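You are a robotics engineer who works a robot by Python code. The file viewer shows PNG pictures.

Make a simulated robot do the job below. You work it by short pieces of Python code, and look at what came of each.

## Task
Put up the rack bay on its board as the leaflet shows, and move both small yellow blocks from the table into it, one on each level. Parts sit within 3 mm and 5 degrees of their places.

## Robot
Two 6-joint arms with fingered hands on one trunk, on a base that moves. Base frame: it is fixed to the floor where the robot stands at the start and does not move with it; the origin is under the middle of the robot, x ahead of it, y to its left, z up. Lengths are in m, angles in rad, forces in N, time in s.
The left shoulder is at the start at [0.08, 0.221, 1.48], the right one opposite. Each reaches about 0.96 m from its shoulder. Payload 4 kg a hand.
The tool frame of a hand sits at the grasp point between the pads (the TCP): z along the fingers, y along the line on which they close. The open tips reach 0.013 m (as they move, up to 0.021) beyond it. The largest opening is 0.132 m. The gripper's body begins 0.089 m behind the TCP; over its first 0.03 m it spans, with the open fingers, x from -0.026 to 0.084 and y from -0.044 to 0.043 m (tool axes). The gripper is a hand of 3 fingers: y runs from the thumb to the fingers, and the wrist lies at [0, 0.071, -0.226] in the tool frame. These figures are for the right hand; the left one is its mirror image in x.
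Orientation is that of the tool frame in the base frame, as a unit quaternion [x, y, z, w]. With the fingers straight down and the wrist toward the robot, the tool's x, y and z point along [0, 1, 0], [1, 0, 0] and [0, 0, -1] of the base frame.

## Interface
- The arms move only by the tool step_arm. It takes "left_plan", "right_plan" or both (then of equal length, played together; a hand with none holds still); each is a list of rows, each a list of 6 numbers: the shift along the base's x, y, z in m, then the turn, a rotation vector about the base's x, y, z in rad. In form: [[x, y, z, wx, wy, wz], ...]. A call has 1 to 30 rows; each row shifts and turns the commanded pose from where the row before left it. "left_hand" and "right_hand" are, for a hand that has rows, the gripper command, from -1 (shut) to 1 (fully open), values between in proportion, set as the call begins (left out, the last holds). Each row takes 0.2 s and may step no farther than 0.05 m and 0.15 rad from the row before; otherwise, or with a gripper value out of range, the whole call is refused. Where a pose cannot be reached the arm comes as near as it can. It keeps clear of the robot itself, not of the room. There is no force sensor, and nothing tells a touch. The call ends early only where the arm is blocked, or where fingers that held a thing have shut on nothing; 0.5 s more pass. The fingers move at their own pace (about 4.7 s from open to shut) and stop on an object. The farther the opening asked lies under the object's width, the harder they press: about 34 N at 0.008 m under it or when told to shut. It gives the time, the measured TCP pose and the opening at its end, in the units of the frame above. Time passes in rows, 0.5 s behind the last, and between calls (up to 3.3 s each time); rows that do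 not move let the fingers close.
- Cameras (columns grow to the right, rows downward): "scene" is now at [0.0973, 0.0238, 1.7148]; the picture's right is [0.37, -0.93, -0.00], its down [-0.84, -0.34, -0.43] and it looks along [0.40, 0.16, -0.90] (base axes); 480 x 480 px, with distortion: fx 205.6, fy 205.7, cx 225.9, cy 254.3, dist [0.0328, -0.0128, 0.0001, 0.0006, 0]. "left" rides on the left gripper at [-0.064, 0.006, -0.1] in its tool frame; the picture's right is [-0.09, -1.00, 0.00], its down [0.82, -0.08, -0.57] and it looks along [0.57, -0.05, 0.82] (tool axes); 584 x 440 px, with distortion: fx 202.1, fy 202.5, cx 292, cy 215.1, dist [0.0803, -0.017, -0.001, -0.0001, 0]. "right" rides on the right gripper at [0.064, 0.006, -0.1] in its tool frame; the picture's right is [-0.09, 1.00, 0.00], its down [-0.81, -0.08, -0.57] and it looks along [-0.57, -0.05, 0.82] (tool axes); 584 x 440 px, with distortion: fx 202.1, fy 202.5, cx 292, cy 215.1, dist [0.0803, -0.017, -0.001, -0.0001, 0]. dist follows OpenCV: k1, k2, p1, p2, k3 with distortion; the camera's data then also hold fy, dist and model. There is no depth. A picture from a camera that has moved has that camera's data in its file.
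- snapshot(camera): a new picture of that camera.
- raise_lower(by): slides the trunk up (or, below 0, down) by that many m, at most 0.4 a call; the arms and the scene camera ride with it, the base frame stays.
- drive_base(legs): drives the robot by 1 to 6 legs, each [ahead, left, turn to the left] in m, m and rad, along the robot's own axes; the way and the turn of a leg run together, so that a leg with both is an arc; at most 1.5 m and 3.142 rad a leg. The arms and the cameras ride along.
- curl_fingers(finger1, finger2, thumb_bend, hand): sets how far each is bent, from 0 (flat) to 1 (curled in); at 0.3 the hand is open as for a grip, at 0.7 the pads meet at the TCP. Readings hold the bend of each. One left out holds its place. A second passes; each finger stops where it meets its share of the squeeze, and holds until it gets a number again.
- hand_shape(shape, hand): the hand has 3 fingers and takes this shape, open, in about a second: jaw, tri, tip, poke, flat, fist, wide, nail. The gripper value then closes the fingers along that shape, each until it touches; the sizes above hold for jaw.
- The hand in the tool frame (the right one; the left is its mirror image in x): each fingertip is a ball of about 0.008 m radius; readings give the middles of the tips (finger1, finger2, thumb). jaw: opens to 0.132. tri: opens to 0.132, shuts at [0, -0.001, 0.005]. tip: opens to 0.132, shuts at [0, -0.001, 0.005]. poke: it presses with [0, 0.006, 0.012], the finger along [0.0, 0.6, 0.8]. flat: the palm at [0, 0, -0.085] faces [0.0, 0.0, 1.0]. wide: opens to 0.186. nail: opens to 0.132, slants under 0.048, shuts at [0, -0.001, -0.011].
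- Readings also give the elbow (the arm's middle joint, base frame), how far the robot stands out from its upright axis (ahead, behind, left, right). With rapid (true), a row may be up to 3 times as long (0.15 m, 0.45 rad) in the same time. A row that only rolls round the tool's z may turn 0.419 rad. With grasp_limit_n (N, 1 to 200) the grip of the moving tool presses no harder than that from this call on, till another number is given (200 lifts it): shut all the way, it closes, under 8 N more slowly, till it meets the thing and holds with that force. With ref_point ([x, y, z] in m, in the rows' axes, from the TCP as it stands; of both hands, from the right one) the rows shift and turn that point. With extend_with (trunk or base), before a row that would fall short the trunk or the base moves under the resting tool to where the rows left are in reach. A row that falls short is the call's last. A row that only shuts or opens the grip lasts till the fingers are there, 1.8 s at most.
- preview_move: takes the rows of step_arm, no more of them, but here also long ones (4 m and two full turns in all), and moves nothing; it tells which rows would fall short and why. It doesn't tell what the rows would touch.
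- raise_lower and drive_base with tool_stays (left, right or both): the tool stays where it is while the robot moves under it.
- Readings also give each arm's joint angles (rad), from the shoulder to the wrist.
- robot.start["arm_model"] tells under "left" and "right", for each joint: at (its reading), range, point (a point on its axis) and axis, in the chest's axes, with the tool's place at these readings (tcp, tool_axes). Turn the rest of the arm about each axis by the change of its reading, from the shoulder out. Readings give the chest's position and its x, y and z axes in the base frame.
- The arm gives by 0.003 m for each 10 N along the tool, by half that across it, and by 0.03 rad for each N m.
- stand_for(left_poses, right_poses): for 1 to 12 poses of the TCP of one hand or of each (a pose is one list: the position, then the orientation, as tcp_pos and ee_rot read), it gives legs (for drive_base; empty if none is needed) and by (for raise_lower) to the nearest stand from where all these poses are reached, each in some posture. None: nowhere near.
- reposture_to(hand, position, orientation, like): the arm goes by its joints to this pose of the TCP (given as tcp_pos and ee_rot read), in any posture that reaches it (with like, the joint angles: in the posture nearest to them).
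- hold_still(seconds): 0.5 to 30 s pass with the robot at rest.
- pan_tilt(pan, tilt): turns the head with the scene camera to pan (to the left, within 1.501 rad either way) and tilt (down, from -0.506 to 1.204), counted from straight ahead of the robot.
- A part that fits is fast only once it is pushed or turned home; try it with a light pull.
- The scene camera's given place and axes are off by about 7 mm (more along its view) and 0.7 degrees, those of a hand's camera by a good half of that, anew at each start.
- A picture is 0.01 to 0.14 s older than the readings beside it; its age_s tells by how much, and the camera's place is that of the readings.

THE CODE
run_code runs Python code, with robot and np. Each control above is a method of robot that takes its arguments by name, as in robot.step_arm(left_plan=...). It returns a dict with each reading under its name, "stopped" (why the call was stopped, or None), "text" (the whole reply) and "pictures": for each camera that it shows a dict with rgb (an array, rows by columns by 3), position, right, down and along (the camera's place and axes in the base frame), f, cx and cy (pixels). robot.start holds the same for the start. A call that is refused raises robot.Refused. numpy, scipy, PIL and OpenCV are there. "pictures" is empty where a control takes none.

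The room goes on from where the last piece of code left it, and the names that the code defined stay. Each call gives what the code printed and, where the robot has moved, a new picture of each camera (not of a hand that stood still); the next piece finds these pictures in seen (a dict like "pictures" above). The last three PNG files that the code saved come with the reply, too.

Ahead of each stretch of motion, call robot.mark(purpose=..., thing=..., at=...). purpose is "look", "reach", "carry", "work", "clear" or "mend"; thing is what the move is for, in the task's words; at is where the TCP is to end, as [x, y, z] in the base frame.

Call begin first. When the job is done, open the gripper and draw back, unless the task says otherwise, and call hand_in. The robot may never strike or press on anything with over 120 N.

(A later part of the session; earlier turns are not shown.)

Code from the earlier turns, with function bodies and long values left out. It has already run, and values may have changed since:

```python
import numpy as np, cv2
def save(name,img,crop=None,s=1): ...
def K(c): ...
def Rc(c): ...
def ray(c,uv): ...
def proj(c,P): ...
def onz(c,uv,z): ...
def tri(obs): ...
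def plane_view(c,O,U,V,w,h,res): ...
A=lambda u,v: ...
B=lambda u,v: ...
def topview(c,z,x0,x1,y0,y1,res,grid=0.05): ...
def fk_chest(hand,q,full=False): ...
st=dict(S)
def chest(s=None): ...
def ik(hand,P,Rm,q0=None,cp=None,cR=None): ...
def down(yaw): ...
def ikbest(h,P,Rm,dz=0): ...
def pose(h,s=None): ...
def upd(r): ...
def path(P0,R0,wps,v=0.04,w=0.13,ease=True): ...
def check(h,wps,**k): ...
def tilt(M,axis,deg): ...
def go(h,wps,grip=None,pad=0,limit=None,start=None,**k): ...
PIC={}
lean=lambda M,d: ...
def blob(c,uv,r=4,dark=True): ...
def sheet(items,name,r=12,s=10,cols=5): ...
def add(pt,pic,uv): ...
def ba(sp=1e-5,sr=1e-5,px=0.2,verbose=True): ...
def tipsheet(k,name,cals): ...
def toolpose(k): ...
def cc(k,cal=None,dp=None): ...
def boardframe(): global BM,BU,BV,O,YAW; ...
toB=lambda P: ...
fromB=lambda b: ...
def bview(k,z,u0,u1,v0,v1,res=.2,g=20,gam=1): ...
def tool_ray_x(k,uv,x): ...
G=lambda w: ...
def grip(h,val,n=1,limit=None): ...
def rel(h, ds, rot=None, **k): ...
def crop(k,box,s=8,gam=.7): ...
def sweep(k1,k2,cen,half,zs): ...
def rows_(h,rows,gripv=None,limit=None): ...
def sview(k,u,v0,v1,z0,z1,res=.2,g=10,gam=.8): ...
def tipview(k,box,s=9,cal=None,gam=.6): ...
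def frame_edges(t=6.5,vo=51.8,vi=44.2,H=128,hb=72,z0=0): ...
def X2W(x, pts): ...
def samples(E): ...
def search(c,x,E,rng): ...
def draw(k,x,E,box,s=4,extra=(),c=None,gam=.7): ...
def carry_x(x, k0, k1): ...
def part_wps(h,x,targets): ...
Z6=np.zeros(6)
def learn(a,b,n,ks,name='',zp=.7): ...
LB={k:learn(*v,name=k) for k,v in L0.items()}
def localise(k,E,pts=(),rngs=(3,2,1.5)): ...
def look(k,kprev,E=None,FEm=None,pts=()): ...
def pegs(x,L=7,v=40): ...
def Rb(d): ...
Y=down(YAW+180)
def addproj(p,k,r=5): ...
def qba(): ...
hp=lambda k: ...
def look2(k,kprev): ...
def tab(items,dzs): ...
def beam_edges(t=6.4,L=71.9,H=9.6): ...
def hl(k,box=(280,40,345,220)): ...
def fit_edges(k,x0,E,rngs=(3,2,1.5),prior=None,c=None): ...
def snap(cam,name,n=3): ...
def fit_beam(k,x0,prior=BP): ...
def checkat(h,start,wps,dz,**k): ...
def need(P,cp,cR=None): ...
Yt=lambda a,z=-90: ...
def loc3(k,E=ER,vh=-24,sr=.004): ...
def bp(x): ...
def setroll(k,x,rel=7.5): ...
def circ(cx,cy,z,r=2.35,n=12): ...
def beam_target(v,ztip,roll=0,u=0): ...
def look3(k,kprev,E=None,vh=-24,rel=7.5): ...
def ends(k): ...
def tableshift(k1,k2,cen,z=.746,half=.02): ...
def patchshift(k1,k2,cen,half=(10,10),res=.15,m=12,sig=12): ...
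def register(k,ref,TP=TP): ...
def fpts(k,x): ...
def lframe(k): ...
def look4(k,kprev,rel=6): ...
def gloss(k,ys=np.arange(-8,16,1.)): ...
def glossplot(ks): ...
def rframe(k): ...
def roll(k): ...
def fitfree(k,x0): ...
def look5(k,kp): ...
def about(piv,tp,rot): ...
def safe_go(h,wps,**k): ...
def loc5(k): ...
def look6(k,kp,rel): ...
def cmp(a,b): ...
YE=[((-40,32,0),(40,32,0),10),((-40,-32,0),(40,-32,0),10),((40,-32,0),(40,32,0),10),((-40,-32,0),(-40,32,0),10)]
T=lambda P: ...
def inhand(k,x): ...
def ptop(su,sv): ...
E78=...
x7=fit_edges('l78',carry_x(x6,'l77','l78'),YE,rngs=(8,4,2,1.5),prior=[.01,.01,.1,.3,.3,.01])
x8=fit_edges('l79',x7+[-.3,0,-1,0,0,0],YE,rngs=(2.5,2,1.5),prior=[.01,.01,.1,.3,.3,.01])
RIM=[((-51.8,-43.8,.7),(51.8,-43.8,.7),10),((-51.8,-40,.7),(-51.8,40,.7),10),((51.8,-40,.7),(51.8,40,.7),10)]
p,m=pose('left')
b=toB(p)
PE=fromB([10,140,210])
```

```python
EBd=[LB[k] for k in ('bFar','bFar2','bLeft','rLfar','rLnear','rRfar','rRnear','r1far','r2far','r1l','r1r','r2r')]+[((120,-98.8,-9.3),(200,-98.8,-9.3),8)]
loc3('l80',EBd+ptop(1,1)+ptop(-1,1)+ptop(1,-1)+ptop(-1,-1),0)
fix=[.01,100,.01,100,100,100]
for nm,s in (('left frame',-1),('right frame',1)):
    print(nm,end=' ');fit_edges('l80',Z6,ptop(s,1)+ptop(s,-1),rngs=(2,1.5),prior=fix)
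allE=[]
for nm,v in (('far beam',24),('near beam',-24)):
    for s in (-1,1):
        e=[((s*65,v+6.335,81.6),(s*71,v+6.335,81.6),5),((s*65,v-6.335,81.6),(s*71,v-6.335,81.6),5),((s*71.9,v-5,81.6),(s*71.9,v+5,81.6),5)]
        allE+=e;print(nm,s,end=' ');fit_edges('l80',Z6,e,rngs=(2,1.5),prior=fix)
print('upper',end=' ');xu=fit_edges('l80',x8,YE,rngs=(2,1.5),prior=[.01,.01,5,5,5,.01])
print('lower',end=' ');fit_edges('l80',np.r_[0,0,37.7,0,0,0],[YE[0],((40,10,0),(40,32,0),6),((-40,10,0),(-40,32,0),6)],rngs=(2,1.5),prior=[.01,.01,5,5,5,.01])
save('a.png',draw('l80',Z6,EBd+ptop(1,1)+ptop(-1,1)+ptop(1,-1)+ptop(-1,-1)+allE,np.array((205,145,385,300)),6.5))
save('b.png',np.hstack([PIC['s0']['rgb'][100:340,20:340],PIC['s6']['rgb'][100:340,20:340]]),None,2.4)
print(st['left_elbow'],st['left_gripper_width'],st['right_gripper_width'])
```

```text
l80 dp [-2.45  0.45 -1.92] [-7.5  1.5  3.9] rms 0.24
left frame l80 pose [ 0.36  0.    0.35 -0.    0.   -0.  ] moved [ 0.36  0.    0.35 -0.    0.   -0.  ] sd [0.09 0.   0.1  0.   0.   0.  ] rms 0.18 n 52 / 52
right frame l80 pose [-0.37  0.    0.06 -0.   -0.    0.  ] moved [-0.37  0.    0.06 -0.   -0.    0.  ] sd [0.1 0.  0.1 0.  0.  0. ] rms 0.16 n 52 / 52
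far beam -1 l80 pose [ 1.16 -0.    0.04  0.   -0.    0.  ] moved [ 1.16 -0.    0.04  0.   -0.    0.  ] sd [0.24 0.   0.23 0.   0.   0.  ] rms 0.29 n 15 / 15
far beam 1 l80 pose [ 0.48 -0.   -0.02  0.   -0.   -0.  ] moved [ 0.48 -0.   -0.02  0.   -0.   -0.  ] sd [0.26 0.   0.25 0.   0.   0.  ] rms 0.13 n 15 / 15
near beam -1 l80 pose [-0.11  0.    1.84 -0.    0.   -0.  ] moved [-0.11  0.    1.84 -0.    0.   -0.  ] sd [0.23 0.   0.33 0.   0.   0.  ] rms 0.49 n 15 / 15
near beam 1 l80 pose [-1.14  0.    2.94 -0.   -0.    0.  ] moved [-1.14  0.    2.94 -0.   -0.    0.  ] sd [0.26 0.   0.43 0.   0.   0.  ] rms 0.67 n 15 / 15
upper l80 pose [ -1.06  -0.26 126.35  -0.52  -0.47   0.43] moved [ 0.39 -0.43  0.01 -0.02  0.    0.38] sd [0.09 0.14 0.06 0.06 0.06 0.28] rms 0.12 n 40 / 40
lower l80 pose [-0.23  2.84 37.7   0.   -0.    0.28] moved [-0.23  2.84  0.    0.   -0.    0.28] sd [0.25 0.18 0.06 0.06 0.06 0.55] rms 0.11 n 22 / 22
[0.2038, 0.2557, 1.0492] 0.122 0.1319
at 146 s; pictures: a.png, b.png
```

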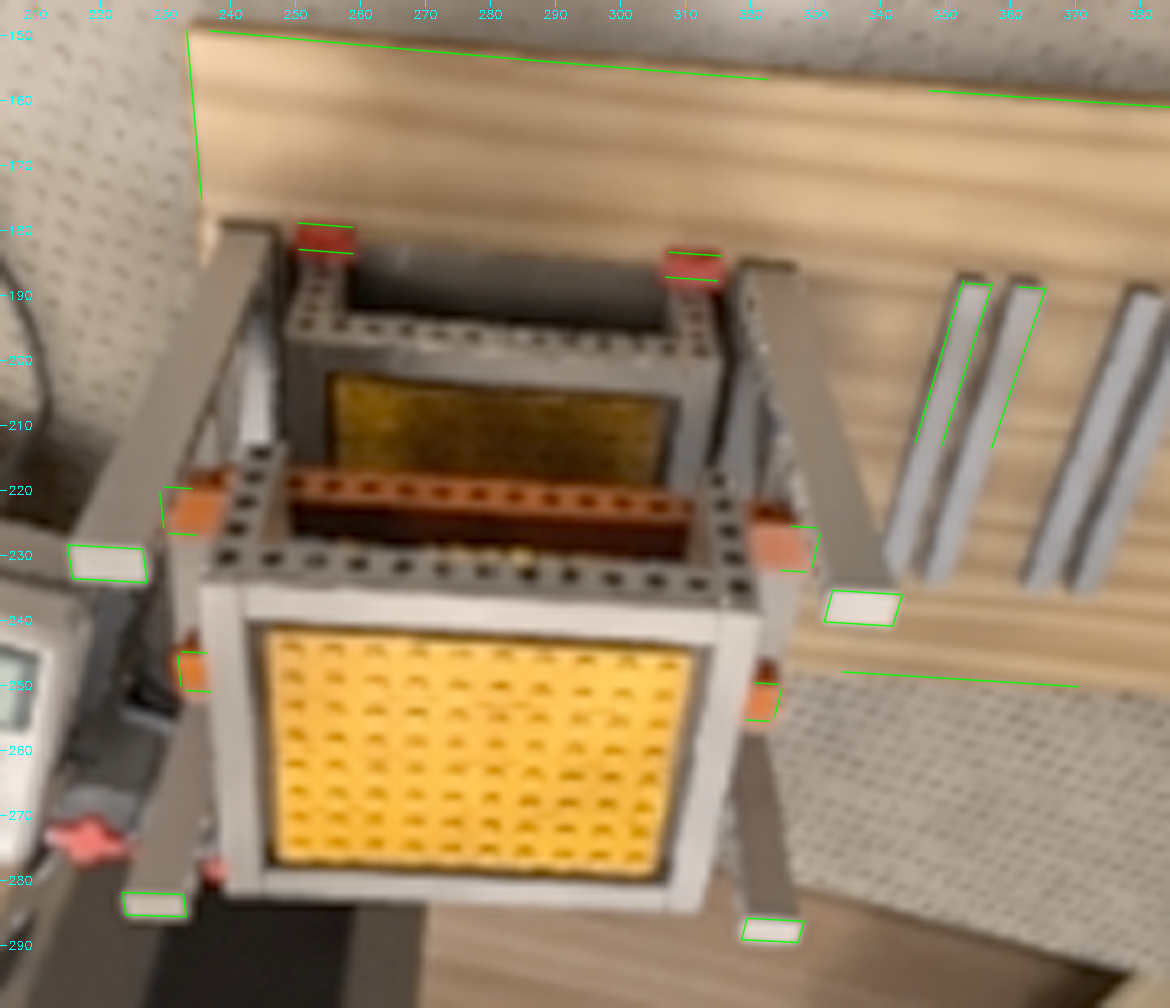

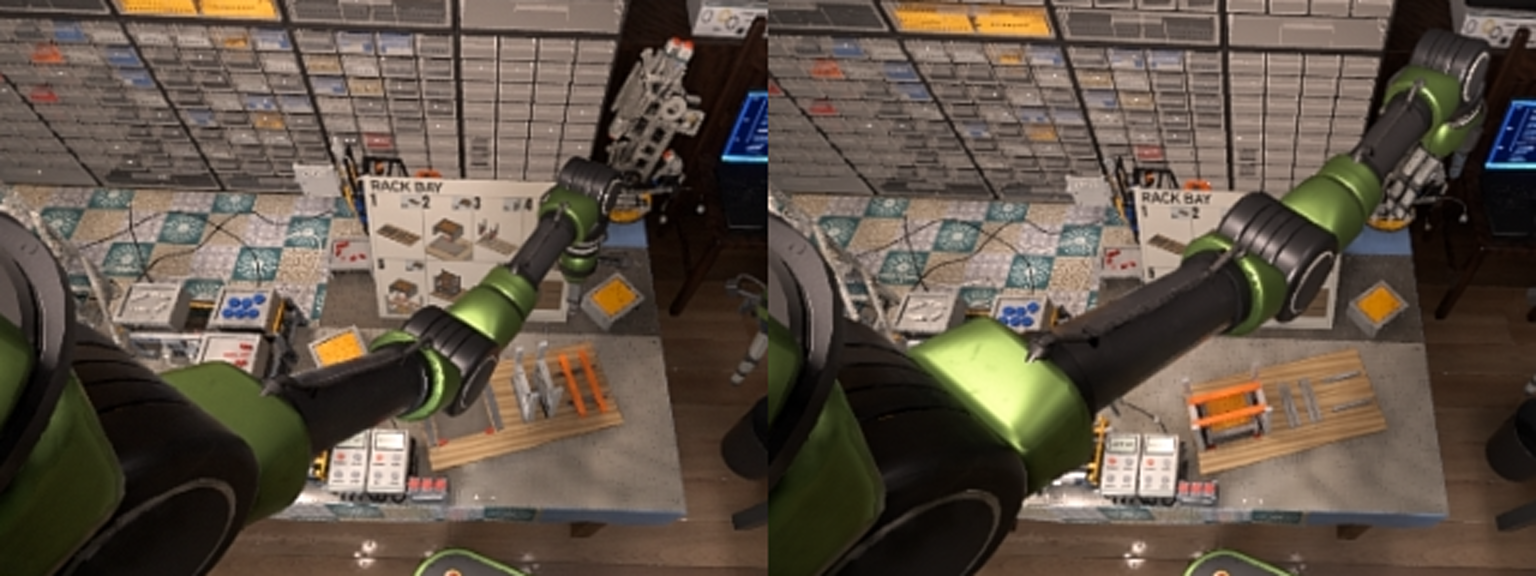

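```python
from scipy.ndimage import map_coordinates
def prof(k,P):
    uv=proj(cc(k),np.array([fromB(p) for p in P]));im=PIC[k]['rgb'].astype(float)
    return np.array([map_coordinates(im[...,i],[uv[:,1],uv[:,0]],order=3) for i in range(3)]).T
dv=np.arange(-14,22,1.0)
print('dv    ',dv.astype(int))
for v in (24,-24):
    for u in (-68,68):
        c=np.mean([prof('l80',[(u+du,v+d,81.6) for d in dv]) for du in (-1,0,1)],0);o=c[:,0]-(c[:,1]+c[:,2])/2
        top=np.median(o[(dv>-3)&(dv<3)]);bg=np.median(o[dv<-10]);i=np.argmax(o>(top+bg)/2)
        e=dv[i-1]+((top+bg)/2-o[i-1])/(o[i]-o[i-1])
        print(v,u,'near top edge at',round(e,2),'(nominal -6.33)');print('   ',o.round(0).astype(int))
LE=[((-40,32,0),(-22,32,0),5),((0,32,0),(38,32,0),8),((-45,43.8,.7),(45,43.8,.7),10),((-44,30,.7),(-44,42,.7),4),((44,30,.7),(44,42,.7),4)]
for k in ('l77','l78'):fit_edges(k,np.r_[0,0,37.7,0,0,0],LE[:2]+LE[3:],rngs=(2,1.5),prior=[.01,.01,5,5,5,.01])
save('a.png',draw('l79',np.r_[0,0,37.7,0,0,0],LE,np.array((220,70,380,140)),7.4))
save('b.png',draw('l80',np.r_[0,0,37.7,0,0,0],LE,np.array((235,170,335,230)),11.8,gam=.5))
save('c.png',np.hstack([draw('l80',Z6,allE,np.array((222,210,246,266)),20),draw('l80',Z6,allE,np.array((312,214,336,270)),20)]))
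```

```text
dv     [-14 -13 -12 -11 -10  -9  -8  -7  -6  -5  -4  -3  -2  -1   0   1   2   3   4   5   6   7   8   9  10  11  12  13  14  15  16  17  18  19  20  21]
24 -68 near top edge at -7.04 (nominal -6.33)
    [ 24  24  25  27  31  39  50  64  79  92 102 108 109 107 102  95  87  77  67  56  46  37  30  26  24  23  22  22  22  23  23  23  23  24  24  24]
24 68 near top edge at -7.07 (nominal -6.33)
    [22 22 22 24 27 33 42 55 69 82 90 94 93 91 86 81 75 68 60 53 44 37 31 26 24 23 23 23 23 23 23 24 24 24 24 24]
-24 -68 near top edge at -6.73 (nominal -6.33)
    [ 22  23  26  30  37  47  60  75  90 104 115 123 129 133 135 135 132 127 118 106  92  78  65  55  47  42  38  34  31  28  26  25  24  24  24  24]
-24 68 near top edge at -7.3 (nominal -6.33)
    [ 23  24  27  33  42  54  69  85 100 114 124 131 135 136 136 134 130 124 115 105  94  83  73  64  57  51  46  41  35  31  28  26  25  24  24  24]
l77 pose [ 0.02  0.18 37.71  0.   -0.   -0.28] moved [ 0.02  0.18  0.01  0.   -0.   -0.28] sd [0.16 0.07 0.06 0.06 0.06 0.16] rms 0.36 n 21 / 21
l78 pose [-0.62  0.21 37.71  0.01 -0.   -0.25] moved [-0.62  0.21  0.01  0.01 -0.   -0.25] sd [0.17 0.09 0.06 0.06 0.06 0.18] rms 0.58 n 21 / 21
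at 146 s; pictures: a.png, b.png, c.png
```

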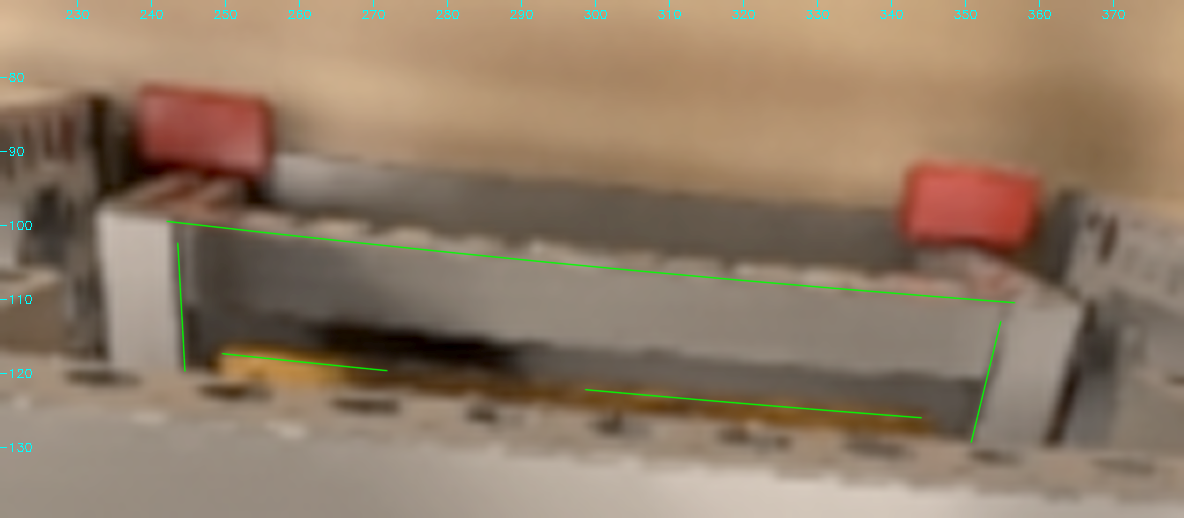

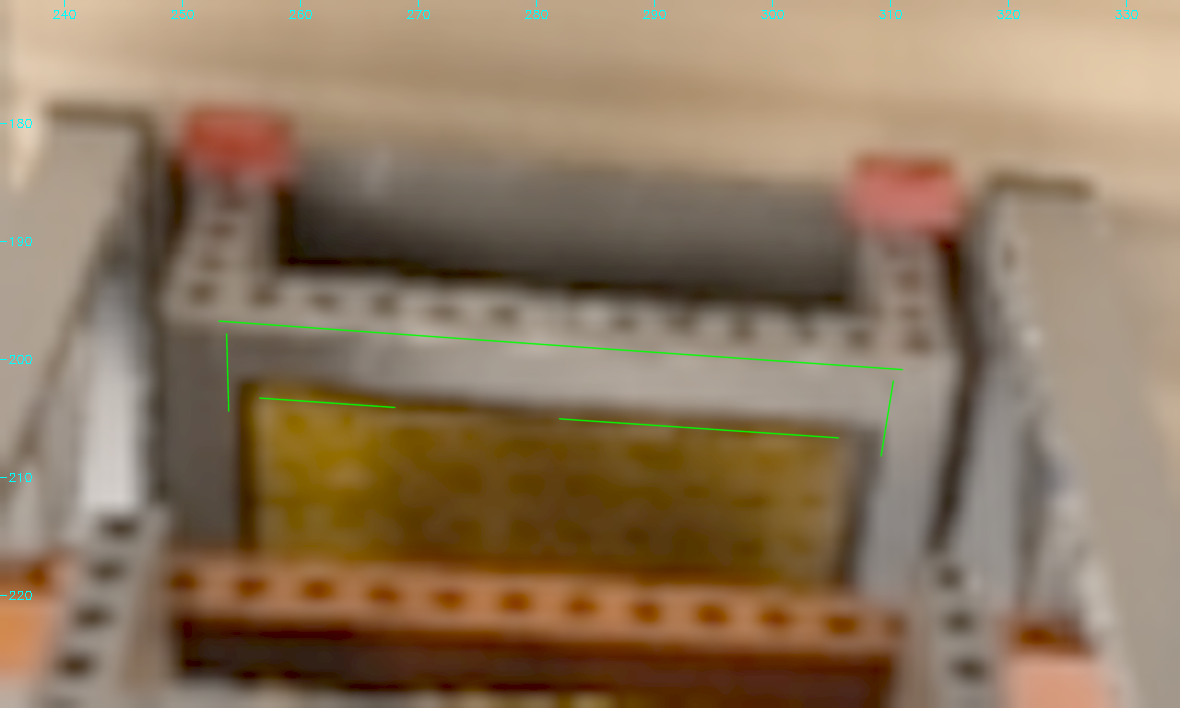

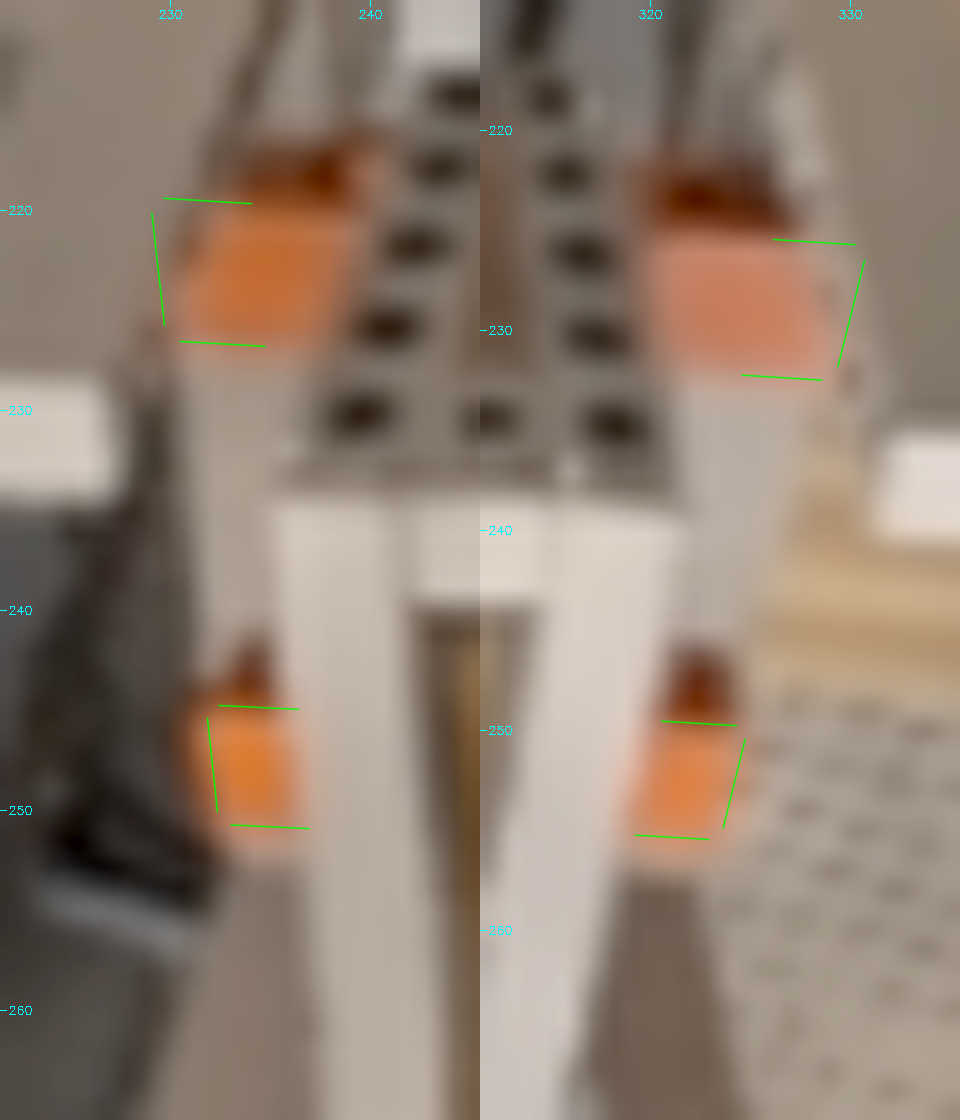

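Request:
hand_in()

```text
Handed in.
```

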